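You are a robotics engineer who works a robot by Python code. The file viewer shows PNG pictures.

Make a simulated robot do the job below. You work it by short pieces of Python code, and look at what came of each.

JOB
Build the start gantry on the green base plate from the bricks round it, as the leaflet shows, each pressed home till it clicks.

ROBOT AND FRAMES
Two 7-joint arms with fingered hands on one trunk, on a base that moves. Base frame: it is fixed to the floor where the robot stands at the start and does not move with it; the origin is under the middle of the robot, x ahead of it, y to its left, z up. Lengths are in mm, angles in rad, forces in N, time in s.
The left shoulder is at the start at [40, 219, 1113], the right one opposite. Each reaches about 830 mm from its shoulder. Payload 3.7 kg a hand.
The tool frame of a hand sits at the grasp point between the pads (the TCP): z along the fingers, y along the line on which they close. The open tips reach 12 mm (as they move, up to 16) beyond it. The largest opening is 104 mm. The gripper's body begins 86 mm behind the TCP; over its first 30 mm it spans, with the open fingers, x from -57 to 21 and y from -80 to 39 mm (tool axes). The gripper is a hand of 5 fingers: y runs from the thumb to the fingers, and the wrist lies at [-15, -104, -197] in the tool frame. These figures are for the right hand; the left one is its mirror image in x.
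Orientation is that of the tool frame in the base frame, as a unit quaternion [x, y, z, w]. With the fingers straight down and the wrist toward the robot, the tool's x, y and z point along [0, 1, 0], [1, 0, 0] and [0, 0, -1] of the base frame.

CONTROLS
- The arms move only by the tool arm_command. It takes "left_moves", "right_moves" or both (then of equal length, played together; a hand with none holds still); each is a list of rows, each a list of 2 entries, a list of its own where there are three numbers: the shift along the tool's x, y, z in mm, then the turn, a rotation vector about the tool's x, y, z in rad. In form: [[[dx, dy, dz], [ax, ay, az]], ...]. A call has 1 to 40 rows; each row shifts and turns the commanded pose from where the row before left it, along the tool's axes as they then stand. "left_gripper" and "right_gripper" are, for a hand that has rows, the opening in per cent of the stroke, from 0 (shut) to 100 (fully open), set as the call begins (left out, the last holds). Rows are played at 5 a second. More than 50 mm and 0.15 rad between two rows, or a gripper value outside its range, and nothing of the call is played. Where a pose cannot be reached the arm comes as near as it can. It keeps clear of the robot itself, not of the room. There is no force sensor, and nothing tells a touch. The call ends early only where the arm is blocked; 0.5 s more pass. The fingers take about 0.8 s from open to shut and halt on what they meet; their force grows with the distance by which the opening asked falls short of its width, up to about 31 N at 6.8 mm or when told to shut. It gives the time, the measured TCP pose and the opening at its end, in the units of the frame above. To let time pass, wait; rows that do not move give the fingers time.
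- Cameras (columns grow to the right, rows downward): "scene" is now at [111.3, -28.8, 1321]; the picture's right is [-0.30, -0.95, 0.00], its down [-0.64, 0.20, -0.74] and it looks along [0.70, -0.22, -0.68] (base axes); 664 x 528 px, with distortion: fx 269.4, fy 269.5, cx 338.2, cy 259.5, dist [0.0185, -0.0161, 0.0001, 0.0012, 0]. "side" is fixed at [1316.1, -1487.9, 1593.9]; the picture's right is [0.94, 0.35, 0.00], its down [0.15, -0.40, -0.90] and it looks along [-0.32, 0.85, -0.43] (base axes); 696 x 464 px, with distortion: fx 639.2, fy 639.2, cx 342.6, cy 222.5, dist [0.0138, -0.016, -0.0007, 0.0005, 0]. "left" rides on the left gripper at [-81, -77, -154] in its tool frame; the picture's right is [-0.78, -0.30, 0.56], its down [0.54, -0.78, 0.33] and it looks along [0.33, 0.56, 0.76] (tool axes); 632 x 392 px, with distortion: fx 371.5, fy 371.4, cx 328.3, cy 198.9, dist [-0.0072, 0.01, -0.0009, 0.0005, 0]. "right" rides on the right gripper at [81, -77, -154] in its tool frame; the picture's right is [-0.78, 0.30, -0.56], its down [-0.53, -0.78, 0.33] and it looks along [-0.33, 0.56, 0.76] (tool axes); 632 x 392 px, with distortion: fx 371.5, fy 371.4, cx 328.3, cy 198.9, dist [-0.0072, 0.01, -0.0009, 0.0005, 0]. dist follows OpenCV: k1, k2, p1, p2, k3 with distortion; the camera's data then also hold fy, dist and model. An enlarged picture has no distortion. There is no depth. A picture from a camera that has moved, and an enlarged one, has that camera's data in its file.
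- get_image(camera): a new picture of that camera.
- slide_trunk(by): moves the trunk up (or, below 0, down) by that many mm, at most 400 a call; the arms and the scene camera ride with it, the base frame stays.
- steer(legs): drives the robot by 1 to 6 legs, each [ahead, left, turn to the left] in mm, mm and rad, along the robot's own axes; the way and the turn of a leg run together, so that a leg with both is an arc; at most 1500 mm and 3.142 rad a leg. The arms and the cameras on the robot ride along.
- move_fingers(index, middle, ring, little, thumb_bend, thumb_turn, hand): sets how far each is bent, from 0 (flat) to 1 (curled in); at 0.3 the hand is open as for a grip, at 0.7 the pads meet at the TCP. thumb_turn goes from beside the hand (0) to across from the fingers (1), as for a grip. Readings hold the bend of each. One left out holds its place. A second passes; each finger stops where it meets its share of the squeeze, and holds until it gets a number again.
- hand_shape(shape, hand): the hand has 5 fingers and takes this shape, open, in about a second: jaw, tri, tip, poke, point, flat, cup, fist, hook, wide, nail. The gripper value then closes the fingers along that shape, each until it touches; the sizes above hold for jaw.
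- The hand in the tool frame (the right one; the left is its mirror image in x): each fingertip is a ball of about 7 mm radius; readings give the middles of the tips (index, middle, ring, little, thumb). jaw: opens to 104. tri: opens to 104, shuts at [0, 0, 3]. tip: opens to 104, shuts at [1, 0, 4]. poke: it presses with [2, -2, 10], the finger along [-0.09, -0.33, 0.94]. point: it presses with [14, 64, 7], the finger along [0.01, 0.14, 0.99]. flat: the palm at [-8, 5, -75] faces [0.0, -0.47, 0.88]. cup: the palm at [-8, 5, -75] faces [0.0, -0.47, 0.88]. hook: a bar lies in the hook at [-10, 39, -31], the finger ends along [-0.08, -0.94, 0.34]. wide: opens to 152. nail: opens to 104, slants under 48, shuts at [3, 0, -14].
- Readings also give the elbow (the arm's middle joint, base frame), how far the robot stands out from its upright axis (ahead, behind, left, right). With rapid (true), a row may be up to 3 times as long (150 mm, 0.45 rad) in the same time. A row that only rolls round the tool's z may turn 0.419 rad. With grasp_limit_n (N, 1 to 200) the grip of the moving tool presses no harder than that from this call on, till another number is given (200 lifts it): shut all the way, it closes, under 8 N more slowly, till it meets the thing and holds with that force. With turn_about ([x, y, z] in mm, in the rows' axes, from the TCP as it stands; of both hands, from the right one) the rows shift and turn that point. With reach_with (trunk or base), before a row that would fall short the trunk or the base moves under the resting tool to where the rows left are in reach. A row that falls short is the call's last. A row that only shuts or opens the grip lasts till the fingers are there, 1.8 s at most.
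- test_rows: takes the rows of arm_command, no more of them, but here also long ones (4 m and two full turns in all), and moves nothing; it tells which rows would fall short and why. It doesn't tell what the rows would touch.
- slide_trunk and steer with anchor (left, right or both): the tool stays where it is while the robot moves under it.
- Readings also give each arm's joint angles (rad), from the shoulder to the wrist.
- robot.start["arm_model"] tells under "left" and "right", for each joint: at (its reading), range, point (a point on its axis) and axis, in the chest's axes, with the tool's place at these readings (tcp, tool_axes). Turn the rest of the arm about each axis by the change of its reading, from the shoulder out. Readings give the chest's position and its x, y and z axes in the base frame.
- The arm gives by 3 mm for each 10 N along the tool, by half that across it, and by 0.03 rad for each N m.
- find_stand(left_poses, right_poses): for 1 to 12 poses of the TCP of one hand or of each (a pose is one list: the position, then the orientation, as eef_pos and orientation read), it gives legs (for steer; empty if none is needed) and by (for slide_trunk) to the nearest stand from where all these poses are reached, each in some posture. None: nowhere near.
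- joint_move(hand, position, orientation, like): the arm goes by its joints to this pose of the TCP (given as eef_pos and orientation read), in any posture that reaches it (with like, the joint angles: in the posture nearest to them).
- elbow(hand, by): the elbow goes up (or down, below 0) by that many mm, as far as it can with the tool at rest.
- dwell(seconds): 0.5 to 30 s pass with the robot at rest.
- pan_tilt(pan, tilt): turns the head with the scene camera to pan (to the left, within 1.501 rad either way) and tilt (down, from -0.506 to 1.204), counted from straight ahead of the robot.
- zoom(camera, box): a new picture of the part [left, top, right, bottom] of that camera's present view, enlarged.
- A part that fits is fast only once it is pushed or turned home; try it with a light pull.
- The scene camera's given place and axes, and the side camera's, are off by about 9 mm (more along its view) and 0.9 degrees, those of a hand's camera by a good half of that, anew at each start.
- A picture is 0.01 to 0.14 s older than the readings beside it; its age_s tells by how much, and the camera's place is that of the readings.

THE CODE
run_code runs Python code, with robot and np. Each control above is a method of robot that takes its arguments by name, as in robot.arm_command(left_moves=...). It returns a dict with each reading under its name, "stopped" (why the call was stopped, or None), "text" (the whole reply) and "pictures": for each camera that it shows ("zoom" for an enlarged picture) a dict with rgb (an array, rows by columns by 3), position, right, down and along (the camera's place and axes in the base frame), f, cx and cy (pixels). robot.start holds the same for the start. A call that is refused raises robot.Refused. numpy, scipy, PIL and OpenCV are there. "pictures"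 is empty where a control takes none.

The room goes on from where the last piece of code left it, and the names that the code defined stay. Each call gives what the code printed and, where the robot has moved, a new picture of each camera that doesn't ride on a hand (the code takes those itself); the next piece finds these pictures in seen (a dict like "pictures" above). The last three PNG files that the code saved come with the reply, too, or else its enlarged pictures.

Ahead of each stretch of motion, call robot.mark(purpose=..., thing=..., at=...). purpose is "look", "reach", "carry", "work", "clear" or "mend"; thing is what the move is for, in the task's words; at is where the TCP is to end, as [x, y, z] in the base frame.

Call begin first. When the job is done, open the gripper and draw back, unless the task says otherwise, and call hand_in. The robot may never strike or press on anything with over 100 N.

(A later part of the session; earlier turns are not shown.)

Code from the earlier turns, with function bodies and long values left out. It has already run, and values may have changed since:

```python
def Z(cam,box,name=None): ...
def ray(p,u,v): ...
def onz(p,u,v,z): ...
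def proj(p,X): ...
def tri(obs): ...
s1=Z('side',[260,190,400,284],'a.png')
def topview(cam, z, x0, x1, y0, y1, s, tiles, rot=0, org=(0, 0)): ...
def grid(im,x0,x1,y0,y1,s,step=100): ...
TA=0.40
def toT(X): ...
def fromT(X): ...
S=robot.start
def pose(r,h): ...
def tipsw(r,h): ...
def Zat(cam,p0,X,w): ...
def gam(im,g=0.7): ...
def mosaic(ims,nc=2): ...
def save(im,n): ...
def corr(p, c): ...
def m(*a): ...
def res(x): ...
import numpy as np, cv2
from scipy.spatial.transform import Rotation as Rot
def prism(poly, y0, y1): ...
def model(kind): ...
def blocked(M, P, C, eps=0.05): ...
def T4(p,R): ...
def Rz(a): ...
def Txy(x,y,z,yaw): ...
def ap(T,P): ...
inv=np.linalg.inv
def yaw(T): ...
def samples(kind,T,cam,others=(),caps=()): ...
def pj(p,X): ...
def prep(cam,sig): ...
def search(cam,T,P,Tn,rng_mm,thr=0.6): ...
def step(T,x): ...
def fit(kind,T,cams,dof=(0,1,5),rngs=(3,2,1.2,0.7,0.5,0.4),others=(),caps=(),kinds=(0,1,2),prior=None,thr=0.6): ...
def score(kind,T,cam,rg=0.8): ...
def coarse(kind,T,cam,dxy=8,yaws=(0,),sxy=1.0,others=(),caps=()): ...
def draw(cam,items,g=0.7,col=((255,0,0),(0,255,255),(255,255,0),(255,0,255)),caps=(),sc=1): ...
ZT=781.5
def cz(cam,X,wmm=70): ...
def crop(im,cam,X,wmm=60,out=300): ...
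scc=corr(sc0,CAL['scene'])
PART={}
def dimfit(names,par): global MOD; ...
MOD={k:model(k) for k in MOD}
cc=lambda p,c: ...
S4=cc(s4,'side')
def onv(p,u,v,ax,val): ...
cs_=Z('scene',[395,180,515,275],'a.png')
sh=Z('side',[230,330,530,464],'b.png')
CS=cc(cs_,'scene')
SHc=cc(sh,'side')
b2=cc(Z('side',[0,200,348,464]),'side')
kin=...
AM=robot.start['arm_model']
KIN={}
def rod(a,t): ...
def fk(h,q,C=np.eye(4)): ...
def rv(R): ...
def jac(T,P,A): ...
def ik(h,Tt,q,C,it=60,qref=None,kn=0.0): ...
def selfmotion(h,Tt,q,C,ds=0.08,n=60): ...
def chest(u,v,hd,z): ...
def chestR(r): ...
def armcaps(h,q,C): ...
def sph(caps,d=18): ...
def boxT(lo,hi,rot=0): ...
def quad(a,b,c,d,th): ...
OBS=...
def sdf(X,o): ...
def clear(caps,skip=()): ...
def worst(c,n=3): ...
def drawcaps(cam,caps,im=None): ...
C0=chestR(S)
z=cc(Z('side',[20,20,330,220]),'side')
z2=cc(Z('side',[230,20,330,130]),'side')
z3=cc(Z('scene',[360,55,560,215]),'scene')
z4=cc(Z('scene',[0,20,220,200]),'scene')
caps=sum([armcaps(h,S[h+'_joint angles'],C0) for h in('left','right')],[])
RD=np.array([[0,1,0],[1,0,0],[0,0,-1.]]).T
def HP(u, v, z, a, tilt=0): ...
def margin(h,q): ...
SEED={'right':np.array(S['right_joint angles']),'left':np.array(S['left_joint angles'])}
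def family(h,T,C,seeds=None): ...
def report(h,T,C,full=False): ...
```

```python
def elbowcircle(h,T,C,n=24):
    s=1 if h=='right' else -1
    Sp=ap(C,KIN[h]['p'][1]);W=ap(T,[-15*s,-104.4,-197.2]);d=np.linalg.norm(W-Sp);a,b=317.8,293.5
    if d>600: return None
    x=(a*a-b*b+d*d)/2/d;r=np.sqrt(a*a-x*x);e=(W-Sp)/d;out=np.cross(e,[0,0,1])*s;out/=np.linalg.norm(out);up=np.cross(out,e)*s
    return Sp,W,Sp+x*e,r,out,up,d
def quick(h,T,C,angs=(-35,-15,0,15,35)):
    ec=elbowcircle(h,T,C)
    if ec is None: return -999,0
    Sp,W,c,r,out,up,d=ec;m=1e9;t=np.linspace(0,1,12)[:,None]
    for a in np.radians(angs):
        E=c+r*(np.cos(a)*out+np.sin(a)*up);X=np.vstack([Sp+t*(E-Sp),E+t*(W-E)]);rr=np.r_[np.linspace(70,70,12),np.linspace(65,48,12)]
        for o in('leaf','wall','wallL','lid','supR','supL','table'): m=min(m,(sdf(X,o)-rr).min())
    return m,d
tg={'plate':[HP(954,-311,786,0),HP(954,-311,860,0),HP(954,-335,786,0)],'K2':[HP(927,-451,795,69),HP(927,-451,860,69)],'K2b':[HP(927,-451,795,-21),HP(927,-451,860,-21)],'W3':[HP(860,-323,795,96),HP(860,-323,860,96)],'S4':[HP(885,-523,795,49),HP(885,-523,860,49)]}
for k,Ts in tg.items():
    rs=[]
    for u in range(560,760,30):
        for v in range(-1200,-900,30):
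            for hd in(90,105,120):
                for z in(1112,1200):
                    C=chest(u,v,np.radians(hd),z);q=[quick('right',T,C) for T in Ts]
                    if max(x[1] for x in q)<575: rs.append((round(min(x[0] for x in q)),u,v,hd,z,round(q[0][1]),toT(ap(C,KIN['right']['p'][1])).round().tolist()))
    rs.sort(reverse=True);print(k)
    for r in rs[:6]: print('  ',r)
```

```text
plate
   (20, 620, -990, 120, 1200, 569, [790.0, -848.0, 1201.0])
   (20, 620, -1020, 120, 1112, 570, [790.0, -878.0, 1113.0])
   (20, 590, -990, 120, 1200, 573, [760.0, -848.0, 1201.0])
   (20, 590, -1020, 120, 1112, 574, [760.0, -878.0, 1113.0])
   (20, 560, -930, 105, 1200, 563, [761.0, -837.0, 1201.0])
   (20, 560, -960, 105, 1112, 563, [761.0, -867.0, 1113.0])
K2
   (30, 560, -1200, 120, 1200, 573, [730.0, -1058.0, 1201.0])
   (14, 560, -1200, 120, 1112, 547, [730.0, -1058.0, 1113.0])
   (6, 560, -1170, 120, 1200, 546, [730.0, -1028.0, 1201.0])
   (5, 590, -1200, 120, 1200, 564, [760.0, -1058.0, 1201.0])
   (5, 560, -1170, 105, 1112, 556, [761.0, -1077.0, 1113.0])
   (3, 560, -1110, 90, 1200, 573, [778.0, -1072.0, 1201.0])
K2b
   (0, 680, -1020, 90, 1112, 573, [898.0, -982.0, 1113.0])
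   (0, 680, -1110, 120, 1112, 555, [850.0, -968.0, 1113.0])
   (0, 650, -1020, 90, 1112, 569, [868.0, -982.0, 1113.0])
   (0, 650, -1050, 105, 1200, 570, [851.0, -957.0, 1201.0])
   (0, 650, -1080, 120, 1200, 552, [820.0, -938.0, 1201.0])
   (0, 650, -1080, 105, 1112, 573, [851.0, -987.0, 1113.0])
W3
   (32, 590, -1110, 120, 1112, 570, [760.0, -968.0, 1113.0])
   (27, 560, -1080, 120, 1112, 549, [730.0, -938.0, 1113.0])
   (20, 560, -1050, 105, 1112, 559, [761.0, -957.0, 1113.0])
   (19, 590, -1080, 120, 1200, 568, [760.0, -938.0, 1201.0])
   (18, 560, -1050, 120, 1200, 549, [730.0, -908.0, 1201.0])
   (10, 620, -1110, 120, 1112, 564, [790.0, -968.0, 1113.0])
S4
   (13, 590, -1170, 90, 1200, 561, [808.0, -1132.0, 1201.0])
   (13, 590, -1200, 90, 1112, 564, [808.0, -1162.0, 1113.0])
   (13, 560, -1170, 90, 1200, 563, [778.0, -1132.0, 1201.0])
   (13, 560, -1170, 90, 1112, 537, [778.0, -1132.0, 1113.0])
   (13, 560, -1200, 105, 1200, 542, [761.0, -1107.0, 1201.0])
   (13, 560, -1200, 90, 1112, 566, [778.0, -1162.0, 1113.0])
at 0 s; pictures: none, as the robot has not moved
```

```python
def swivel(h,q,C):
    T,P,A_=fk(h,q,C);Sp,W,c,r,out,up,d=elbowcircle(h,T,C) or (None,)*7
    if Sp is None: return 0
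    e=P[3]-c;return float(np.degrees(np.arctan2(e@up,e@out)))
def at_swivel(h,T,C,sw,F=None):
    F=F or family(h,T,C)
    if not F: return None
    s=np.array([swivel(h,q,C) for q in F]);return F[np.argmin(abs(s-sw))]
print('start swivel',[swivel(h,SEED[h],C0) for h in SEED])
def fingercaps(h,T,op=104):
    s=1 if h=='right' else -1;t=lambda x,y,z:ap(T,[s*x,y,z]);y=op/2+7
    return [('fing',t(6,y,-3),t(10,y*.8+10,-40),9),('fing',t(10,y*.8+10,-40),t(12,20,-75),11),('fing',t(-28,59,-8),t(-30,62,-35),11),('fing',t(-45,57,-25),t(-45,20,-82),11),('fing',t(0,-y,-5),t(5,-45,-85),11)]
for st in [(610,-1020,120,1112),(640,-1020,120,1112),(600,-1020,115,1080),(640,-1040,130,1112)]:
    C=chest(st[0],st[1],np.radians(st[2]),st[3]);print(st)
    for nm,T in [('grasp',HP(954,-311,794,0)),('mid',HP(950,-320,820,12)),('up',HP(940,-330,850,30)),('up2',HP(935,-300,850,45))]:
        F=family('right',T,C)
        if not F: print(nm,'unreachable');continue
        sws=[swivel('right',q,C) for q in F];print(' ',nm,round(elbowcircle('right',T,C)[-1]),'swivel range',round(min(sws)),round(max(sws)))
        for sw in(-20,10,40):
            q=at_swivel('right',T,C,sw,F);cl=worst(clear(armcaps('right',q,C)+fingercaps('right',T),skip=('table',)),3)
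            dr=''
            if nm[:2]=='up':
                o=[]
                for dv in range(0,600,40):
                    D=T4(fromT([-dv*0.0233,-dv,0]),np.eye(3));o+=worst(clear(armcaps('right',q,D@C)+fingercaps('right',D@T),skip=('table',)),1)
                dr=min(o)
            print('     ',sw,q,cl,dr)
```

```text
start swivel [-28.682175818337786, -11.810177145206344]
(610, -1020, 120, 1112)
  grasp 570 swivel range -34 46
      -20 [ 0.93  0.96 -0.76  0.87 -2.63  1.72 -1.31] [(8, 'supL', 'wr'), (23, 'leaf', 'wr'), (29, 'wall', 'fing')] 
      10 [ 1.31  1.05 -1.59  0.87 -2.12  1.55 -1.14] [(10, 'supL', 'wr'), (23, 'leaf', 'wr'), (29, 'wall', 'fing')] 
      40 [ 1.69  0.95 -2.42  0.87 -1.62  1.32 -1.07] [(11, 'supL', 'wr'), (23, 'leaf', 'wr'), (29, 'wall', 'fing')] 
  mid 535 swivel range -32 37
      -20 [ 0.8   1.08 -0.66  1.14 -2.6   1.73 -1.43] [(17, 'leaf', 'wr'), (28, 'wall', 'fing'), (37, 'supL', 'wr')] 
      10 [ 1.41  1.19 -1.67  1.14 -2.14  1.52 -1.21] [(17, 'leaf', 'wr'), (26, 'wall', 'elb'), (41, 'supL', 'wr')] 
      40 [ 1.9   1.07 -2.51  1.14 -1.77  1.28 -1.11] [(17, 'leaf', 'wr'), (28, 'wall', 'fing'), (43, 'supL', 'wr')] 
  up 493 swivel range -35 25
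      -20 [ 0.61  1.18 -0.46  1.39 -2.57  1.67 -1.64] [(-4, 'wall', 'elb'), (19, 'leaf', 'wr'), (47, 'supL', 'cam')] (-4, 'wall', 'elb')
      10 [ 1.6   1.33 -1.83  1.4  -2.17  1.43 -1.39] [(-9, 'wall', 'elb'), (19, 'leaf', 'cam'), (47, 'supL', 'cam')] (-9, 'wall', 'elb')
      40 [ 2.07  1.25 -2.48  1.4  -2.01  1.28 -1.31] [(-2, 'wall', 'elb'), (19, 'leaf', 'cam'), (47, 'supL', 'cam')] (-2, 'wall', 'elb')
  up2 506 swivel range -39 25
      -20 [ 0.66  1.19 -0.51  1.32 -2.52  1.47 -1.89] [(-3, 'wall', 'elb'), (11, 'leaf', 'cam'), (42, 'supL', 'cam')] (-3, 'wall', 'elb')
      10 [ 1.58  1.33 -1.81  1.32 -2.17  1.23 -1.66] [(-7, 'wall', 'elb'), (11, 'leaf', 'cam'), (42, 'supL', 'cam')] (-7, 'wall', 'elb')
      40 [ 2.04  1.24 -2.46  1.32 -2.01  1.09 -1.57] [(0, 'wall', 'elb'), (11, 'leaf', 'cam'), (42, 'supL', 'cam')] (0, 'wall', 'elb')
(640, -1020, 120, 1112)
  grasp 567 swivel range -31 45
      -20 [ 0.97  0.94 -0.85  0.9  -2.58  1.75 -1.25] [(9, 'supL', 'wr'), (23, 'leaf', 'wr'), (29, 'wall', 'fing')] 
      10 [ 1.31  1.01 -1.58  0.9  -2.12  1.6  -1.09] [(11, 'supL', 'wr'), (23, 'leaf', 'wr'), (29, 'wall', 'fing')] 
      40 [ 1.69  0.91 -2.41  0.9  -1.62  1.35 -1.02] [(12, 'supL', 'wr'), (23, 'leaf', 'wr'), (29, 'wall', 'fing')] 
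  mid 532 swivel range -34 38
      -20 [ 0.87  1.05 -0.75  1.16 -2.58  1.77 -1.36] [(11, 'wall', 'elb'), (17, 'leaf', 'wr'), (38, 'supL', 'wr')] 
      10 [ 1.41  1.14 -1.67  1.16 -2.14  1.56 -1.16] [(8, 'wall', 'elb'), (17, 'leaf', 'wr'), (42, 'supL', 'wr')] 
      40 [ 1.89  1.02 -2.5   1.16 -1.75  1.31 -1.06] [(17, 'leaf', 'wr'), (27, 'wall', 'elb'), (44, 'supL', 'wr')] 
  up 490 swivel range -35 27
      -20 [ 0.7   1.15 -0.56  1.42 -2.57  1.72 -1.59] [(-22, 'wall', 'elb'), (19, 'leaf', 'wr'), (47, 'supL', 'cam')] (-22, 'wall', 'elb')
      10 [ 1.61  1.28 -1.84  1.42 -2.17  1.47 -1.33] [(-27, 'wall', 'elb'), (19, 'leaf', 'cam'), (47, 'supL', 'cam')] (-27, 'wall', 'elb')
      40 [ 2.05  1.18 -2.48  1.42 -1.97  1.3  -1.24] [(-17, 'wall', 'elb'), (19, 'leaf', 'cam'), (47, 'supL', 'cam')] (-17, 'wall', 'elb')
  up2 502 swivel range -42 28
      -20 [ 0.7   1.13 -0.53  1.35 -2.56  1.53 -1.86] [(-20, 'wall', 'elb'), (11, 'leaf', 'cam'), (42, 'supL', 'cam')] (-20, 'wall', 'elb')
      10 [ 1.59  1.28 -1.82  1.35 -2.18  1.27 -1.59] [(-26, 'wall', 'elb'), (11, 'leaf', 'cam'), (42, 'supL', 'cam')] (-26, 'wall', 'elb')
      40 [ 2.03  1.18 -2.47  1.35 -1.99  1.11 -1.49] [(-16, 'wall', 'elb'), (11, 'leaf', 'cam'), (42, 'supL', 'cam')] (-16, 'wall', 'elb')
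(600, -1020, 115, 1080)
  grasp 579 swivel range -33 46
      -20 [ 1.13  0.87 -0.95  0.79 -2.59  1.73 -1.35] [(8, 'supL', 'wr'), (23, 'leaf', 'wr'), (29, 'wall', 'fing')] 
      10 [ 1.43  0.92 -1.68  0.79 -2.09  1.57 -1.21] [(9, 'supL', 'wr'), (23, 'leaf', 'wr'), (29, 'wall', 'fing')] 
      40 [ 1.71  0.83 -2.41  0.79 -1.59  1.37 -1.15] [(10, 'supL', 'wr'), (23, 'leaf', 'wr'), (29, 'wall', 'fing')] 
  mid 545 swivel range -36 38
      -20 [ 1.04  0.99 -0.84  1.07 -2.59  1.75 -1.48] [(17, 'leaf', 'wr'), (28, 'wall', 'fing'), (36, 'supL', 'wr')] 
      10 [ 1.54  1.07 -1.76  1.07 -2.1   1.55 -1.28] [(17, 'leaf', 'wr'), (28, 'wall', 'fing'), (40, 'supL', 'wr')] 
      40 [ 1.91  0.94 -2.5   1.07 -1.71  1.31 -1.19] [(17, 'leaf', 'wr'), (28, 'wall', 'fing'), (41, 'supL', 'wr')] 
  up 505 swivel range -39 28
      -20 [ 0.93  1.12 -0.72  1.33 -2.55  1.7  -1.69] [(3, 'wall', 'elb'), (18, 'leaf', 'wr'), (47, 'supL', 'cam')] (3, 'wall', 'elb')
      10 [ 1.74  1.2  -1.92  1.33 -2.12  1.44 -1.45] [(-2, 'wall', 'elb'), (19, 'leaf', 'cam'), (47, 'supL', 'cam')] (-2, 'wall', 'elb')
      40 [ 2.08  1.1  -2.48  1.33 -1.91  1.27 -1.37] [(8, 'wall', 'elb'), (19, 'leaf', 'cam'), (47, 'supL', 'cam')] (8, 'wall', 'elb')
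  up2 518 swivel range -42 29
      -20 [ 0.98  1.12 -0.79  1.25 -2.48  1.49 -1.93] [(4, 'wall', 'elb'), (11, 'leaf', 'cam'), (42, 'supL', 'cam')] (4, 'wall', 'elb')
      10 [ 1.66  1.2  -1.82  1.25 -2.13  1.27 -1.73] [(0, 'wall', 'elb'), (11, 'leaf', 'cam'), (42, 'supL', 'cam')] (0, 'wall', 'elb')
      40 [ 2.06  1.09 -2.47  1.25 -1.89  1.08 -1.63] [(10, 'wall', 'elb'), (11, 'leaf', 'cam'), (42, 'supL', 'cam')] (10, 'wall', 'elb')
(640, -1040, 130, 1112)
  grasp 562 swivel range -33 40
      -20 [ 0.68  1.11 -0.49  0.94 -2.61  1.75 -1.29] [(8, 'supL', 'wr'), (23, 'leaf', 'wr'), (29, 'wall', 'fing')] 
      10 [ 1.16  1.24 -1.42  0.94 -2.13  1.58 -1.11] [(10, 'supL', 'wr'), (23, 'leaf', 'wr'), (29, 'wall', 'fing')] 
      40 [ 1.76  1.15 -2.47  0.94 -1.66  1.34 -1.03] [(12, 'supL', 'wr'), (23, 'leaf', 'wr'), (29, 'wall', 'fing')] 
  mid 528 swivel range -31 31
      -20 [ 0.47  1.2  -0.32  1.19 -2.57  1.74 -1.39] [(17, 'leaf', 'wr'), (21, 'wall', 'elb'), (38, 'supL', 'wr')] 
      10 [ 1.26  1.38 -1.52  1.19 -2.15  1.54 -1.19] [(17, 'leaf', 'wr'), (18, 'wall', 'elb'), (41, 'supL', 'wr')] 
      40 [ 2.    1.29 -2.54  1.19 -1.87  1.35 -1.1 ] [(17, 'leaf', 'wr'), (28, 'wall', 'fing'), (43, 'supL', 'wr')] 
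  up 486 swivel range -38 13
      -20 [ 0.11  1.26  0.04  1.44 -2.55  1.68 -1.61] [(-11, 'wall', 'elb'), (19, 'leaf', 'wr'), (47, 'supL', 'cam')] (-11, 'wall', 'elb')
      10 [ 1.63  1.53 -1.85  1.44 -2.19  1.45 -1.37] [(-16, 'wall', 'elb'), (19, 'leaf', 'cam'), (47, 'supL', 'cam')] (-16, 'wall', 'elb')
      40 [ 2.19  1.5  -2.46  1.44 -2.15  1.41 -1.35] [(-15, 'wall', 'elb'), (19, 'leaf', 'cam'), (47, 'supL', 'cam')] (-15, 'wall', 'elb')
  up2 499 swivel range -39 15
      -20 [ 0.15  1.27  0.02  1.37 -2.51  1.48 -1.86] [(-10, 'wall', 'elb'), (11, 'leaf', 'cam'), (42, 'supL', 'cam')] (-10, 'wall', 'elb')
      10 [ 1.52  1.52 -1.73  1.37 -2.19  1.26 -1.64] [(-14, 'wall', 'elb'), (11, 'leaf', 'cam'), (42, 'supL', 'cam')] (-14, 'wall', 'elb')
      40 [ 2.24  1.49 -2.53  1.37 -2.13  1.2  -1.6 ] [(-13, 'wall', 'elb'), (11, 'leaf', 'cam'), (42, 'supL', 'cam')] (-13, 'wall', 'elb')
at 0 s; pictures: none, as the robot has not moved
```

```python
mv=r'''
from scipy.interpolate import PchipInterpolator
def HP(u,v,z,a,tilt=0,roll=0):
    # a: direction of tool y in the table frame; tilt about tool y; roll>0 stands the hand up (wrist toward +y)
    return T4(fromT([u,v,z]),Rz(np.radians(a)+TA)@RD@Rot.from_rotvec([0,np.radians(tilt),0]).as_matrix()@Rot.from_rotvec([np.radians(roll),0,0]).as_matrix())
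def cur(h,r=None):
    p,R=pose(r or ST,h);return T4(p,R)
def path(T0,Ts,vmax=35,wmax=0.13,vend=None,acc=12,n=None):
    L=[T0]+list(Ts);P=np.array([T[:3,3] for T in L]);Q=[Rot.from_matrix(T[:3,:3]).as_quat() for T in L]
    for i in range(1,len(Q)):
        if Q[i]@Q[i-1]<0: Q[i]=-Q[i]
    Q=np.array(Q);k=vmax/wmax
    seg=[max(np.linalg.norm(P[i+1]-P[i]),k*np.linalg.norm(rv(L[i][:3,:3].T@L[i+1][:3,:3])),1e-3) for i in range(len(L)-1)]
    s=np.r_[0,np.cumsum(seg)];f=PchipInterpolator(s,np.c_[P,Q]);ss=np.linspace(0,s[-1],600);Y=f(ss);RR=Rot.from_quat(Y[:,3:])
    ds=np.maximum(np.linalg.norm(np.diff(Y[:,:3],axis=0),axis=1),k*(RR[:-1].inv()*RR[1:]).magnitude())+1e-9;a=np.r_[0,np.cumsum(ds)];am=(a[1:]+a[:-1])/2
    ve=vend or acc/2;v=np.minimum(vmax,np.minimum(np.sqrt((acc/2)**2+2*acc*am),np.sqrt(ve**2+2*(acc if vend is None else acc*0.6)*(a[-1]-am))))
    t=np.r_[0,np.cumsum(ds/v)];N=n or max(1,int(np.ceil(t[-1])));Y=f(np.interp(np.linspace(0,t[-1],N+1)[1:],t,ss))
    return [T4(y[:3],Rot.from_quat(y[3:]).as_matrix()) for y in Y]
def torows(T0,L):
    rows=[]
    for T in L:
        D=inv(T0)@T;rows.append([[float(x) for x in D[:3,3]],[float(x) for x in rv(D[:3,:3])]]);T0=T
    return rows
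def simarm(h,L,q=None,C=None,op=104,skip=('table','table2'),extra=None):
    q=np.array(ST[h+'_joint angles']) if q is None else q;C=chestR(ST) if C is None else C;w={};em=0;mg=9
    for i,T in enumerate(L):
        q,e=ik(h,T,q,C,20);em=max(em,e);mg=min(mg,margin(h,q))
        for o,v in clear(armcaps(h,q,C)+fingercaps(h,T,op)+(extra(T) if extra else []),skip).items():
            if o not in w or v[0]<w[o][0]: w[o]=v+(i,)
    return dict(q=q,err=round(em,1),margin=round(mg,2),sw=round(swivel(h,q,C)),worst=sorted([(v[0],o,v[1],v[2]) for o,v in w.items()])[:3])
def basepose(r=None):
    C=chestR(r or ST);u,v=toT(C[:2,3]);return np.array([u,v,yaw(C)-TA])
def leg(a,b):
    d=b[:2]-a[:2];th=b[2]-a[2];c,s=np.cos(a[2]),np.sin(a[2]);d=np.array([c*d[0]+s*d[1],-s*d[0]+c*d[1]])
    if abs(th)>1e-4:
        V=np.array([[np.sin(th),np.cos(th)-1],[1-np.cos(th),np.sin(th)]])/th;d=np.linalg.solve(V,d)
    return [float(d[0]),float(d[1]),float(th)]
def along(a,l,t):
    th=l[2]*t;d=np.array(l[:2])*t
    if abs(th)>1e-6: d=np.array([[np.sin(th),np.cos(th)-1],[1-np.cos(th),np.sin(th)]])/th@d
    c,s=np.cos(a[2]),np.sin(a[2]);return np.array([a[0]+c*d[0]-s*d[1],a[1]+s*d[0]+c*d[1],a[2]+th])
OBS.update({'legFR':boxT([478,-738,0],[527,-688,750]),'legBR':boxT([956,-745,0],[1006,-695,750]),'legFL':boxT([492,-90,0],[542,-45,750]),'shelf':boxT([490,-730,365],[1010,-55,400]),
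 'leg2a':boxT([610,-10,0],[680,70,750]),'leg2b':boxT([610,455,0],[680,520,750]),'tabS':boxT([-900,-2300,0],[130,-1590,1000]),'cab':boxT([190,-2500,0],[1000,-1950,1800]),'tabB':boxT([-1200,130,0],[-470,560,1000]),'skirt':boxT([1042,-3000,0],[1100,2400,100],-0.0233),'unk':boxT([-1500,-1600,0],[-600,130,2000])})
def bodycaps(C):
    z=C[2,3];t=lambda x,y,zz:ap(C,[x,y,zz-z]);cp=[]
    for a in np.arange(16)/16*2*np.pi: cp.append(('base',t(195*np.cos(a),195*np.sin(a),70),t(195*np.cos(a),195*np.sin(a),180),62))
    for y in(-90,90): cp+=[('knee',t(50,y,290),t(-310,y,620),62),('knee',t(-310,y,620),t(0,y,z-290),62),('chest',t(70,y,z-220),t(70,y,z+10),65),('chest',t(-90,y,z-220),t(-90,y,z+10),65)]
    return cp
def simdrive(stands,qs=None,z=None,a=None,extra=None,op=104):
    a=basepose() if a is None else a;z=z or ST['chest position'][2];qs=qs or {h:np.array(ST[h+'_joint angles']) for h in('left','right')}
    C=Txy(0,0,z,0);caps=bodycaps(C)
    for h in qs:
        T=fk(h,qs[h],C)[0];caps+=[(h[0]+'_'+c[0],)+c[1:] for c in armcaps(h,qs[h],C)+fingercaps(h,T,op)+(extra(h,T) if extra else [])]
    Sx,N=sph(caps,30);legs=[];w={}
    for j,s in enumerate(stands):
        b=np.array([s[0],s[1],np.radians(s[2])]);l=leg(a,b);legs.append(l)
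        for t in np.linspace(0,1,25):
            p=along(a,l,t);X=ap(chest(p[0],p[1],p[2],0),Sx[:,:3])
            for o in OBS:
                d=sdf(X,o)-Sx[:,3];i=d.argmin()
                if o not in w or d[i]<w[o][0]: w[o]=(round(float(d[i])),o,N[i],round(j+float(t),2))
        a=b
    return legs,sorted(w.values())[:5]
'''
open('mv.py','w').write(mv);exec(mv)
del OBS['supR'],OBS['supL'],OBS['supR2'],OBS['supL2']
OBS['supR']=quad([799,-569,784],[752,-569,950],[714,-569,939],[761,-569,773],6);OBS['supL']=quad([810,-319,784],[763,-319,950],[725,-319,939],[772,-319,773],6)
ST=S
CR=chest(620,-1010,np.radians(120),1172)
Thigh=HP(925,-282,1110,0);print(toT(ap(HP(0,0,0,0,0,12),[-15,-104,-197])))
C1_=C0.copy();C1_[2,3]=1172;T0=cur('right');T0[2,3]+=60
Tstart=C1_@inv(CR)@Thigh;print(Tstart[:3,3])
L=path(T0,[Tstart]);sa=simarm('right',L,C=C1_);print(len(L),sa)
print(simdrive([(110,-780,70),(330,-1060,112),(620,-1010,120)],{'left':SEED['left'],'right':sa['q']},1172))
L2=path(Thigh,[HP(935,-295,980,0,0,8),HP(942,-311,860,0,0,10),HP(950,-311,815,0,0,2),HP(954,-311,793,0)]);print(len(L2),simarm('right',L2,sa['q'],CR))
T1=cur('right');Tt=Tstart.copy();Tt[2,3]-=60
print(robot.test_rows(right_moves=torows(T1,path(T1,[Tt])))['text'])
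```

```text
[-60.77 -15.   214.32]
[ 479.53 -628.6  1108.57]
19 {'q': array([ 1.87,  0.89, -1.65,  0.69, -2.23,  1.96, -1.47]), 'err': np.float64(13.1), 'margin': np.float64(0.02), 'sw': -5, 'worst': [(331, 'leaf', 'fing', 0), (352, 'supR', 'fing', 0), (377, 'supL', 'fing', 0)]}
([[-236.58411730250455, -847.2862494306924, 1.6217304763960305], [-290.25193475218515, -219.9718782536275, 0.7330382858376185], [-82.25473056974108, -282.7984957193393, 0.13962634015954611]], [(31, 'legFR', 'base', 2.83), (57, 'leaf', 'r_fing', 0.83), (59, 'wall', 'r_fing', 3.0), (84, 'tabB', 'knee', 0.12), (99, 'unk', 'knee', 0.42)])
12 {'q': array([ 1.23,  0.99, -1.68,  0.82, -2.04,  1.43, -1.06]), 'err': np.float64(0.0), 'margin': np.float64(0.06), 'sw': 17, 'worst': [(19, 'leaf', 'wr', 9), (29, 'wall', 'fing', 11), (34, 'supL', 'wr', 11)]}
every row is in reach
right fingertips at the last pose, as now bent (base frame): [[453.0, -681.0, 1046.0], [438.0, -673.0, 1045.0], [423.0, -665.0, 1049.0], [412.0, -656.0, 1068.0], [507.0, -577.0, 1047.0]]
at 0 s; pictures: scene, side
```

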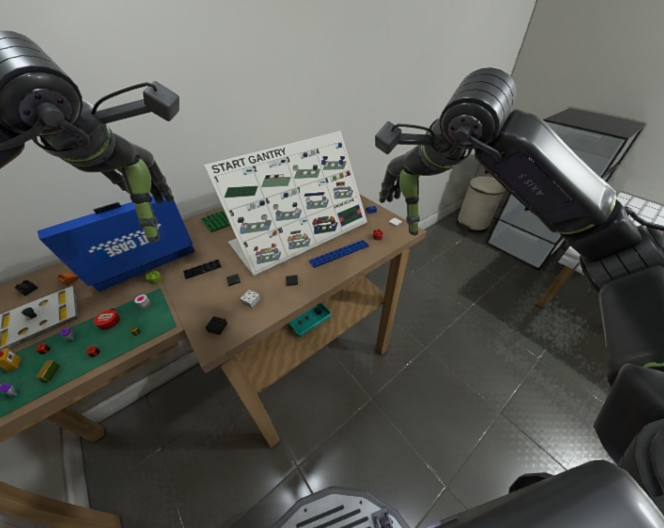

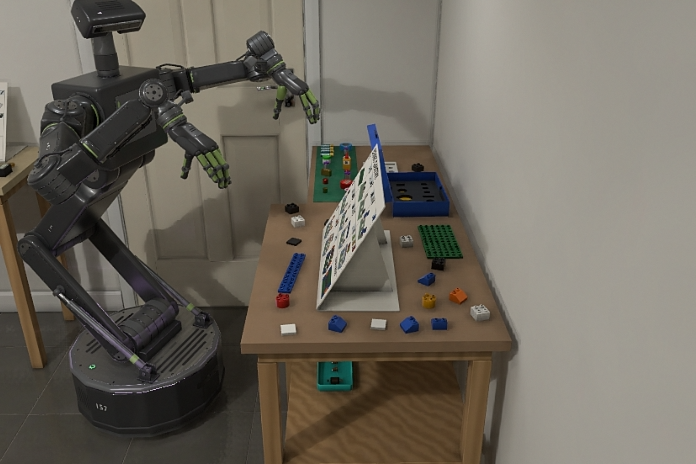

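```python
LOG=[]
def upd(r,tag=''):
    global ST
    ST=r;LOG.append((tag,{k:v for k,v in r.items() if k not in('pictures',)}))
    if r.get('stopped'): print('STOPPED',r['stopped'])
    return r
def mark(p,thing,X): robot.mark(purpose=p,thing=thing,at=[float(round(x,1)) for x in X])
def show(h):
    T=cur(h);R=Rz(-TA)@T[:3,:3];e=Rot.from_matrix(R@RD.T).as_euler('ZYX',degrees=True)
    print(h,'tcp',toT(T[:3,3]),'ypr',e,'w',ST[h+'_gripper_width'],'elbow',toT(np.array(ST[h+'_elbow'])),'q',np.array(ST[h+'_joint angles']),'chest',basepose()*[1,1,57.3],ST['chest position'][2],'t',ST['t'])
def go(h,Ts,T0=None,grip=None,lim=None,hold=0,**kw):
    T0=cur(h) if T0 is None else T0
    rows=torows(T0,path(T0,Ts,**kw))+[[[0,0,0],[0,0,0]]]*hold;a={h+'_moves':rows}
    if grip is not None: a[h+'_gripper']=float(grip)
    if lim is not None: a['grasp_limit_n']=lim
    return upd(robot.arm_command(**a),'go')
Thigh=HP(925,-243,1110,0,12)
mark('reach','green base plate',HP(954,-311,793,0)[:3,3])
r=upd(robot.slide_trunk(by=60));print(r['text'])
r=upd(robot.hand_shape(shape='tri',hand='right'));print(r['right_fingertips'],r['right_bend'])
Tstart=chestR(ST)@inv(CR)@Thigh
sa=simarm('right',path(cur('right'),[Tstart]));print(sa)
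r=go('right',[Tstart],vmax=42,wmax=0.14);print(r['text']);show('right');print(swivel('right',np.array(ST['right_joint angles']),chestR(ST)))
print(inv(Tstart)@cur('right'))
legs,w=simdrive([(50,-380,15),(120,-800,72),(330,-1060,112),(620,-1010,120)]);print(legs,w)
```

```text
t: 1.4
left_eef_pos: [544.0, 138.3, 1136.1]
left_orientation: [0.707, 0.707, -0.001, -0.002]
left_gripper_width: 103.6
left_shape: jaw
left_bend: [0.3, 0.3, 0.3, 0.3, 0.3, 0.97]
left_fingertips: [[-6.1, 57.7, 3.9], [11.1, 59.0, 3.9], [27.8, 60.1, 0.4], [43.8, 56.5, -19.2], [-0.2, -59.4, 2.0]]
left_joint angles: [1.726, 0.616, -1.244, 1.688, -1.96, 1.642, -2.15]
left_elbow: [305.9, 384.8, 1219.2]
right_eef_pos: [495.2, -269.4, 1092.9]
right_orientation: [0.707, 0.707, 0.0, -0.001]
right_gripper_width: 103.5
right_shape: jaw
right_bend: [0.3, 0.3, 0.3, 0.3, 0.3, 0.97]
right_fingertips: [[6.5, 57.7, 3.6], [-11.7, 58.5, 3.5], [-27.4, 59.7, -0.3], [-43.7, 57.1, -18.7], [0.2, -59.0, 1.9]]
right_joint angles: [1.276, 0.956, -0.763, 1.962, -2.035, 1.721, -2.384]
right_elbow: [229.3, -467.4, 1127.0]
trunk travel left (down, up): [-410.0, 61.0]
robot x, y, heading: [-1.0, 0.6, -0.006]
stands out: [621.0, 337.0, 460.0, 550.0]
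chest position: [2.9, -1.6, 1170.9]
chest axes: [[1.0, 0.0, -0.0025], [0.0, 1.0, 0.0006], [0.0025, -0.0006, 1.0]]
head pan, tilt: [-0.307, 0.74]
[[7.8, 57.7, 3.4], [-9.3, 58.1, 4.3], [-25.4, -7.0, -51.7], [-36.3, -9.6, -55.7], [0.2, -59.0, 1.9]] [0.31, 0.3, 0.93, 0.92, 0.3, 0.97]
{'q': array([ 1.6 ,  0.87, -0.98,  0.73, -2.76,  1.9 , -1.48]), 'err': np.float64(7.4), 'margin': np.float64(0.02), 'sw': -33, 'worst': [(332, 'leaf', 'fing', 0), (352, 'supR', 'fing', 0), (378, 'supL', 'fing', 0)]}
t: 6.4
left_eef_pos: [544.4, 136.6, 1137.3]
left_orientation: [0.707, 0.707, -0.001, -0.002]
left_gripper_width: 103.6
left_shape: jaw
left_bend: [0.3, 0.3, 0.3, 0.3, 0.3, 0.97]
left_fingertips: [[-6.1, 57.7, 3.9], [11.1, 59.0, 3.9], [27.8, 60.1, 0.4], [43.8, 56.5, -19.2], [-0.2, -59.4, 2.0]]
left_joint angles: [1.726, 0.616, -1.243, 1.688, -1.96, 1.642, -2.15]
left_elbow: [305.9, 384.8, 1219.2]
right_eef_pos: [514.5, -649.8, 1106.5]
right_orientation: [0.961, -0.258, 0.1, 0.026]
right_gripper_width: 101.8
right_shape: tri
right_bend: [0.31, 0.3, 0.95, 0.96, 0.3, 0.97]
right_fingertips: [[7.8, 57.7, 3.4], [-9.3, 58.1, 4.3], [-25.0, -7.3, -55.0], [-35.6, -8.1, -61.9], [0.0, -59.5, 2.6]]
right_joint angles: [1.765, 0.923, -1.403, 0.754, -2.429, 1.848, -1.37]
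right_elbow: [240.3, -459.0, 1214.8]
right joints allow a turn about the tool's z of: [0.175, -1.745]
trunk travel left (down, up): [-410.0, 61.0]
robot x, y, heading: [-1.0, 0.6, -0.006]
stands out: [621.0, 337.0, 459.0, 716.0]
chest position: [2.6, -1.8, 1171.3]
chest axes: [[1.0, 0.0, -0.0027], [0.0, 1.0, 0.0013], [0.0027, -0.0013, 1.0]]
head pan, tilt: [-0.307, 0.74]
right tcp [ 220.84 -798.86 1106.5 ] ypr [-142.96    0.09   11.86] w 101.8 elbow [  42.59 -516.34 1214.8 ] q [ 1.76  0.92 -1.4   0.75 -2.43  1.85 -1.37] chest [  1.69  -2.67 -22.92] 1171.3 t 6.4
-15.115498634900696
[[ 1.   -0.   -0.    0.19]
 [ 0.    1.   -0.    0.37]
 [ 0.    0.    1.    0.79]
 [ 0.    0.    0.    1.  ]]
[[75.61615097150379, -379.9904152381948, 0.6617993877991495], [-248.45228077696294, -367.82366741455064, 0.9948376736367679], [-272.6742937852122, -204.9347016282714, 0.6981317007977319], [-82.25473056974108, -282.7984957193393, 0.13962634015954611]] [(31, 'legFR', 'base', 3.83), (58, 'leaf', 'r_fing', 3.0), (58, 'wall', 'r_fing', 4.0), (116, 'tabB', 'knee', 0.0), (142, 'shelf', 'base', 4.0)]
at 6 s; pictures: scene, side
```

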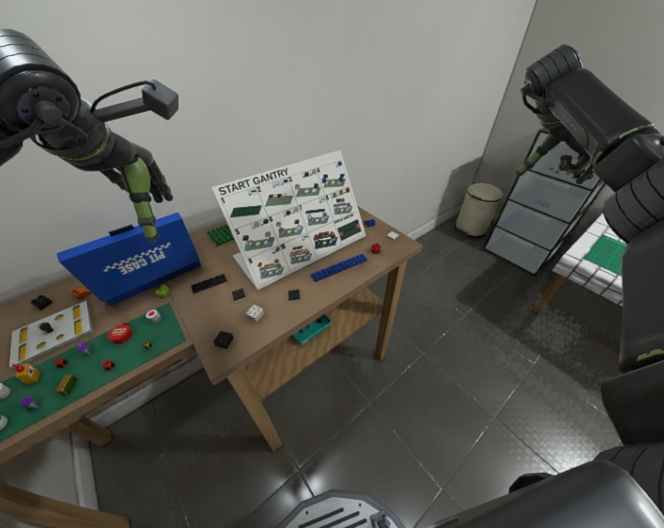

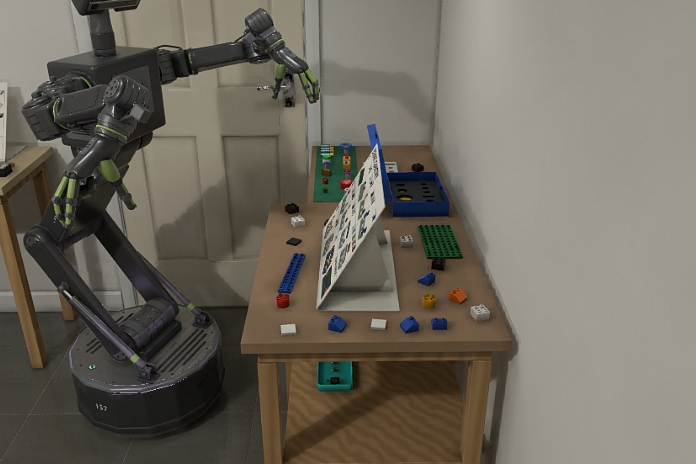

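```python
z=cc(Z('scene',[530,190,650,320],'a.png'),'scene')
z=Z('right',[0,0,632,392],'b.png')
```

```text
at 6 s; pictures: a.png, b.png
```

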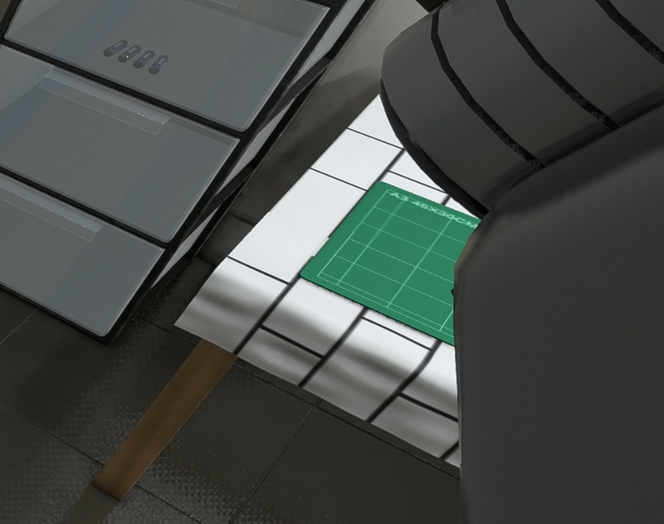

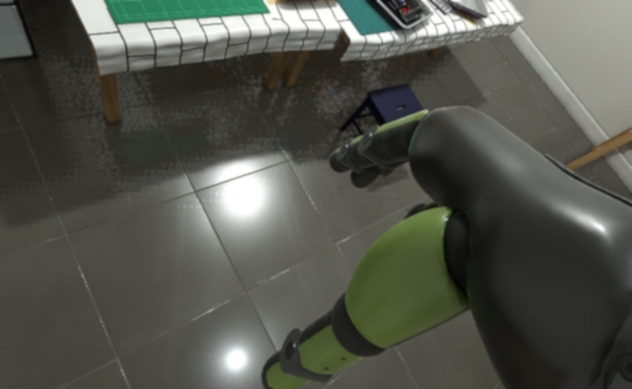

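```python
zz=cc(z,'right')
print('stool',toT(onz(zz,341,130,0)),'leg',toT(onz(zz,113,122,0)),'leg2',toT(onz(zz,570,168,0)),'cloth',toT(onz(zz,100,73,650)),toT(onz(zz,345,60,650)))
r=upd(robot.steer(legs=legs[:1]));print(r['text'][-600:]);show('right')
```

```text
stool [ -794.23 -1347.14     0.  ] leg [   88.51 -1658.92     0.  ] leg2 [-2246.97  -587.31     0.  ] cloth [  181.81 -1321.06   650.  ] [ -373.69 -1244.54   650.  ]
ripper_width: 101.8
right_shape: tri
right_bend: [0.31, 0.3, 0.95, 0.96, 0.3, 0.97]
right_fingertips: [[7.8, 57.7, 3.4], [-9.3, 58.1, 4.3], [-25.0, -7.3, -55.0], [-35.6, -8.1, -61.9], [0.0, -59.5, 2.6]]
right_joint angles: [1.761, 0.923, -1.403, 0.752, -2.431, 1.845, -1.37]
right_elbow: [670.6, -545.1, 1215.1]
trunk travel left (down, up): [-409.0, 63.0]
robot x, y, heading: [195.3, -331.2, 0.665]
stands out: [622.0, 337.0, 458.0, 718.0]
chest position: [197.5, -332.2, 1170.9]
chest axes: [[0.7883, 0.6153, -0.003], [-0.6153, 0.7883, 0.002], [0.0036, 0.0003, 1.0]]
head pan, tilt: [-0.307, 0.74]
right tcp [ 713.96 -878.48 1104.6 ] ypr [-104.84    0.08   11.86] w 101.8 elbow [ 405.39 -763.21 1215.1 ] q [ 1.76  0.92 -1.4   0.75 -2.43  1.84 -1.37] chest [  52.54 -382.89   15.06] 1170.9 t 9.6
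at 10 s; pictures: scene, side
```

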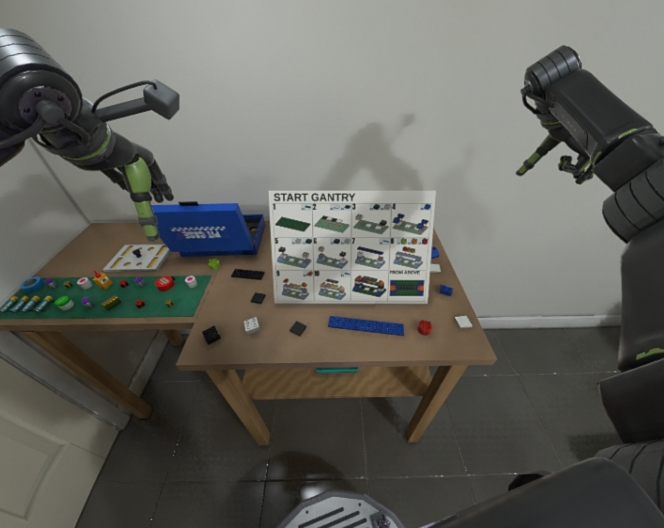

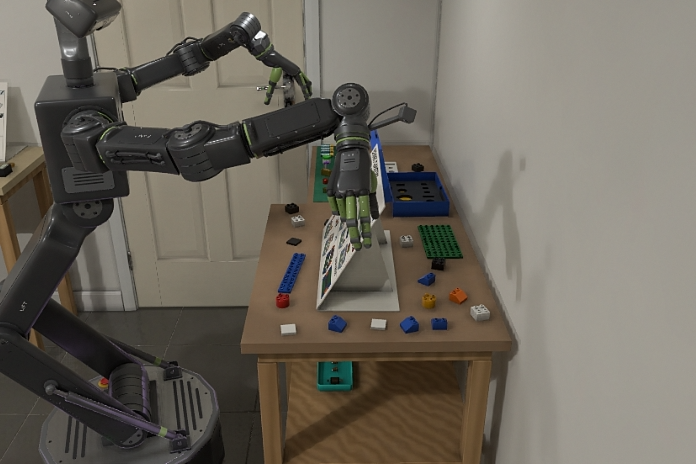

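```python
a=cc(Z('scene',[480,280,620,390]),'scene');save(gam(a['rgb']),'a')
b=cc(Z('scene',[265,185,440,310]),'scene');save(gam(b['rgb']),'b')
hr=cc(Z('right',[0,0,632,392]),'right');save(gam(hr['rgb']),'c')
CALV=[]
for n in ['W1','K1','red','WTA','S1','lime']:
    k,T=PART[n];c_=cz('scene',T[:3,3]+[0,0,10]);T2,s=coarse(k,T,c_,8);T2,st,_=fit(k,T2,[c_],rngs=(1.5,1,0.7));print(n,toT(T2[:3,3]-T[:3,3]),np.degrees(yaw(T2)-yaw(T)),st);CALV.append((n,c_))
```

```text
W1 [3.15 0.37 0.  ] 0.04662550342445205 [(262, 310, 0.094)]
K1 [3.47 0.31 0.  ] 0.1692974684634624 [(232, 308, 0.143)]
red [ 3.04 -0.73  0.  ] -0.05185556549004525 [(204, 235, 0.086)]
WTA [ 3.46 -2.22  0.  ] 0.24399556671247297 [(152, 156, 0.079)]
S1 [ 3.48 -1.26  0.  ] -1.0733643380838185 [(190, 262, 0.153)]
lime [ 3.24 -1.32  0.  ] -0.3176550221417446 [(196, 232, 0.125)]
at 10 s; pictures: a.png, b.png, c.png
```

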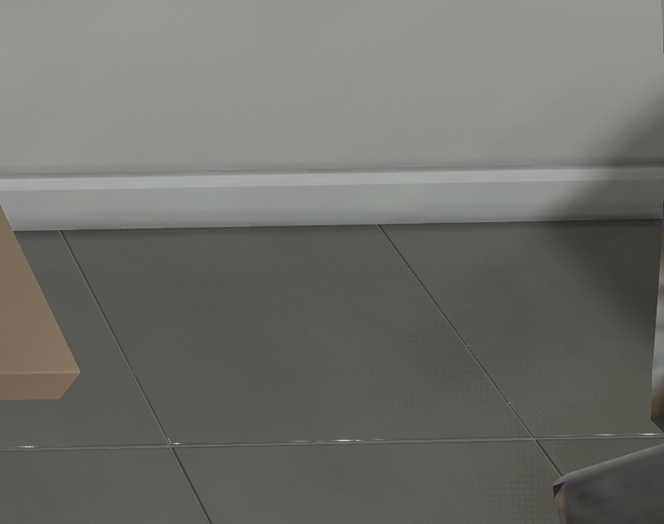

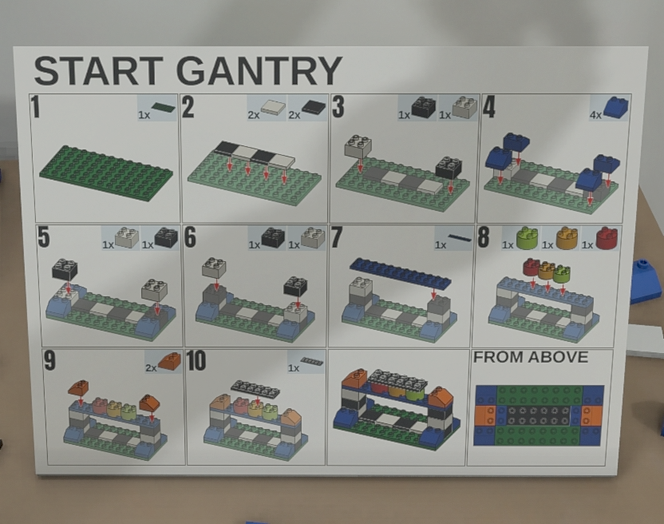

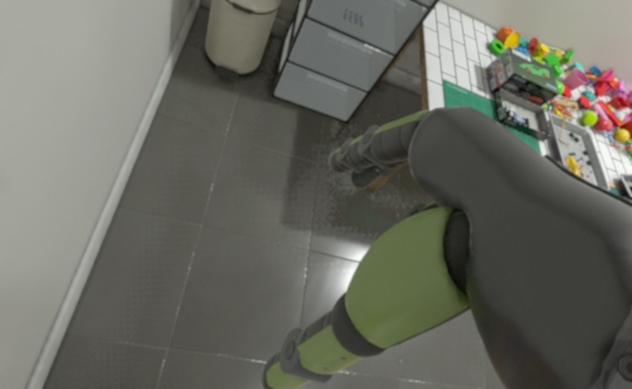

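```python
print('cloth corner',*[ (toT(x) if i==0 else x) for i,x in enumerate(tri([(scc,559,261),(zz,100,74)]))])
print('mat backleft z750',toT(onz(hr,443,80,750)),'z650',toT(onz(hr,443,80,650)),'front-left',toT(onz(zz,115,24,750)),toT(onz(zz,115,24,650)))
print('skirt',toT(onz(a,62,231,0)),toT(onz(a,380,225,0)),toT(onz(a,650,219,0)),'tabcorner',toT(onz(a,79,372,ZT)))
print('skirt hr',toT(onz(hr,50,389,0)),toT(onz(hr,118,209,0)))
print('leaf TR',toT(tri([(b,650,45),(cc(s1,'side'),613,81)])[0]),'TL',toT(tri([(b,13,46),(S4,316,83)])[0]))
```

```text
cloth corner [  134.58 -1516.34   420.81] [2.524616224295697, 2.5246162242953005]
mat backleft z750 [  299.04 -1523.2    750.  ] z650 [  207.19 -1659.68   650.  ] front-left [  145.   -1329.09   750.  ] [  114.07 -1432.92   650.  ]
skirt [ 1024.86 -1329.64     0.  ] [ 1015.84 -1734.33     0.  ] [ 1009.41 -2081.64     0.  ] tabcorner [ 454.42 -760.46  781.5 ]
skirt hr [1023.88 -786.77    0.  ] [ 1024.08 -1309.85     0.  ]
leaf TR [ 763.2  -651.98 1047.01] TL [ 783.28 -233.45 1045.59]
at 10 s; pictures: none, as the robot has not moved
```

```python
OBS['tabS']=boxT([-1500,-2300,0],[150,-1500,750])
legs,w=simdrive([(130,-790,75),(340,-1050,114),(620,-1012,120)]);print(legs,w)
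assert w[0][0]>20
r=upd(robot.steer(legs=legs));show('right');show('left')
r=upd(robot.pan_tilt(pan=-0.75,tilt=0.72))
hr=cc(Z('right',[0,0,632,392]),'right');save(gam(hr['rgb']),'c')
```

```text
[[-244.25726787130046, -358.66537900961185, 1.046234717726055], [-281.0696641319271, -192.65094625922993, 0.6806784082777886], [-93.30171815736514, -266.8553822465919, 0.10471975511965947]] [(30, 'legFR', 'base', 2.83), (53, 'leaf', 'r_fing', 2.0), (57, 'wall', 'r_fing', 3.0), (143, 'shelf', 'base', 3.0), (147, 'tabS', 'knee', 1.71)]
right tcp [ 913.78 -210.45 1105.7 ] ypr [ 1.3   0.03 11.88] w 101.8 elbow [ 892.02 -540.54 1217.4 ] q [ 1.76  0.92 -1.4   0.75 -2.43  1.85 -1.37] chest [ 624.72 -985.04  121.29] 1171.1 t 16.8
left tcp [ 226.93 -593.41 1136.8 ] ypr [121.19   0.1    0.05] w 103.6 elbow [ 136.76 -926.6  1221.3 ] q [ 1.73  0.61 -1.24  1.69 -1.96  1.64 -2.15] chest [ 624.72 -985.04  121.29] 1171.1 t 16.8
at 18 s; pictures: scene, side, c.png
```

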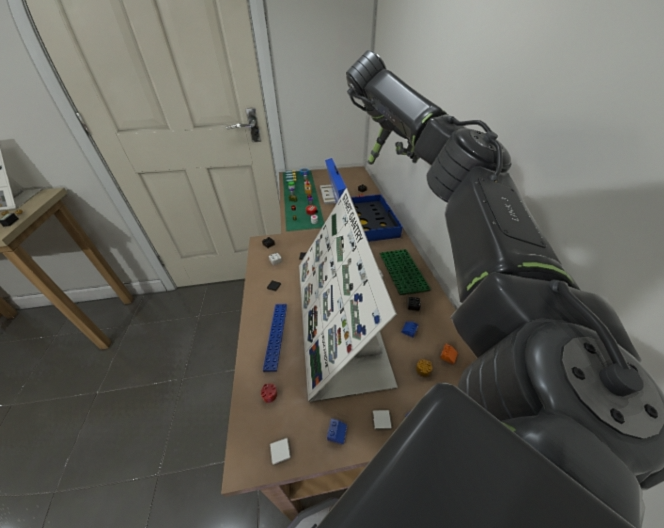

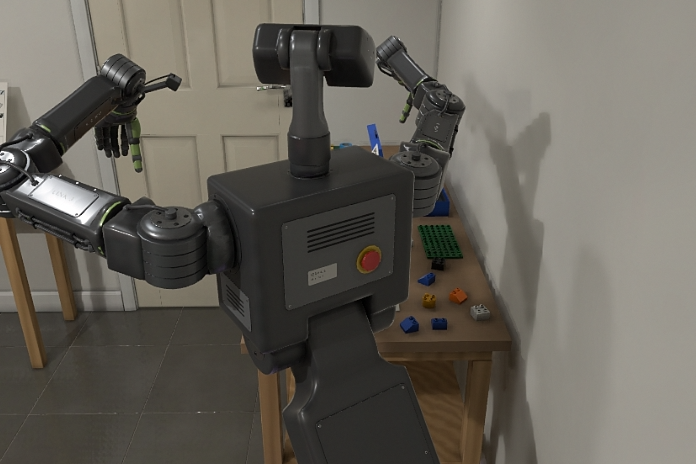

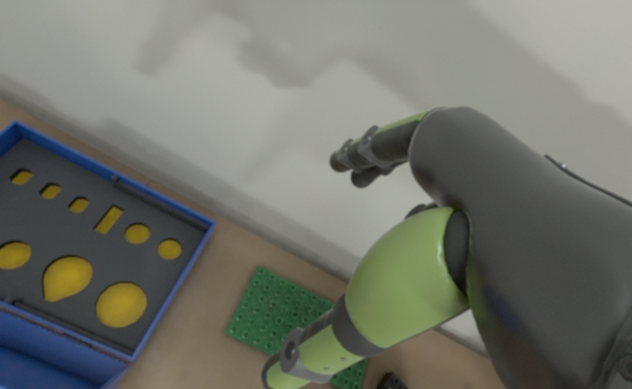

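```python
def locate(n,cams,w=60,dxy=8,dof=(0,1,5),T=None,others=(),caps=(),yaws=(0,),name=None,rngs=(1.5,1,0.7,0.5),store=True):
    k=PART[n][0];T=PART[n][1] if T is None else T;out=[];ims=[]
    for cam in cams:
        c_=cz(cam,ap(T,[0,0,MOD[k]['h']/2]),w);T2=T
        if dxy: T2,s=coarse(k,T,c_,dxy,yaws,others=others,caps=caps)
        T2,st,_=fit(k,T2,[c_],dof=dof,rngs=rngs,others=others,caps=caps)
        print(n,cam,toT(T2[:3,3]),'yaw %.2f'%np.degrees(yaw(T2)-TA),st);out.append((T2,c_));ims.append(draw(c_,[(k,T2)],caps=caps))
        if store: CALV.append((n,c_))
    if name: save(mosaic(ims),name)
    return out
def handcaps(h,r=None):
    r=r or ST;T=cur(h,r);s=1 if h=='right' else -1;t=lambda x,y,z:ap(T,[s*x,y,z]);f=np.array(r[h+'_fingertips']);cp=[]
    for i in range(4):
        if f[i][2]>-35:
            a=ap(T,f[i]);b=ap(T,f[i]*[1,0.55,0]+[3*s,32,-38]);cp+=[(a,b,10),(b,t(12-18*i,20,-75),13)]
    a=ap(T,f[4]);b=ap(T,f[4]*[1,0.6,0]+[0,-25,-45]);cp+=[(a,b,11),(b,t(3,-45,-85),16),(t(0,10,-80),t(-15,-35,-100),34)]
    return cp
o=locate('G',['scene','right','side'],150,name='a',caps=handcaps('right'))
for n in('K2','S4','amber','O1','WTB','WTA','S1','red','BTA'): locate(n,['scene'])
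way=[HP(928,-275,980,0,6,8),HP(942,-311,870,0,0,10),HP(950,-311,815,0,0,2),HP(954,-311,793,0)]
L2=path(cur('right'),way);print(len(L2),simarm('right',L2))
print([ (round(quick('right',T,chestR(ST),(-30,0,30))[0]),round(quick('right',T,chestR(ST))[1])) for T in L2])
```

```text
G scene [ 960.41 -306.99  781.5 ] yaw 89.43 [(1974, 2079, 0.124)]
G right [ 956.1  -306.57  781.5 ] yaw 89.67 [(541, 1223, 0.241)]
G side [ 953.84 -311.19  781.5 ] yaw 89.45 [(1641, 2069, 0.174)]
K2 scene [ 933.66 -446.67  781.5 ] yaw -20.81 [(266, 307, 0.124)]
S4 scene [ 890.99 -519.61  781.5 ] yaw 138.50 [(225, 269, 0.11)]
amber scene [ 880.03 -624.7   781.5 ] yaw 61.28 [(206, 235, 0.068)]
O1 scene [ 953.89 -604.28  781.5 ] yaw -44.06 [(209, 270, 0.117)]
WTB scene [ 755.03 -703.96  781.5 ] yaw -10.15 [(126, 156, 0.077)]
WTA scene [ 555.28 -716.11  781.5 ] yaw 6.21 [(131, 156, 0.035)]
S1 scene [ 663.88 -707.83  781.5 ] yaw -24.35 [(193, 262, 0.099)]
red scene [ 538.12 -610.08  781.5 ] yaw -16.75 [(190, 230, 0.106)]
BTA scene [ 554.48 -293.09  781.5 ] yaw 59.34 [(122, 156, 0.21)]
12 {'q': array([ 1.1 ,  1.12, -1.49,  1.05, -2.15,  1.52, -0.97]), 'err': np.float64(0.0), 'margin': np.float64(0.13), 'sw': 12, 'worst': [(2, 'wall', 'elb', 7), (19, 'leaf', 'wr', 9), (35, 'supL', 'wr', 11)]}
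[(81, 579), (62, 569), (41, 555), (24, 543), (10, 533), (-1, 526), (-8, 522), (-9, 523), (-4, 530), (10, 537), (19, 544), (24, 548)]
at 18 s; pictures: a.png
```

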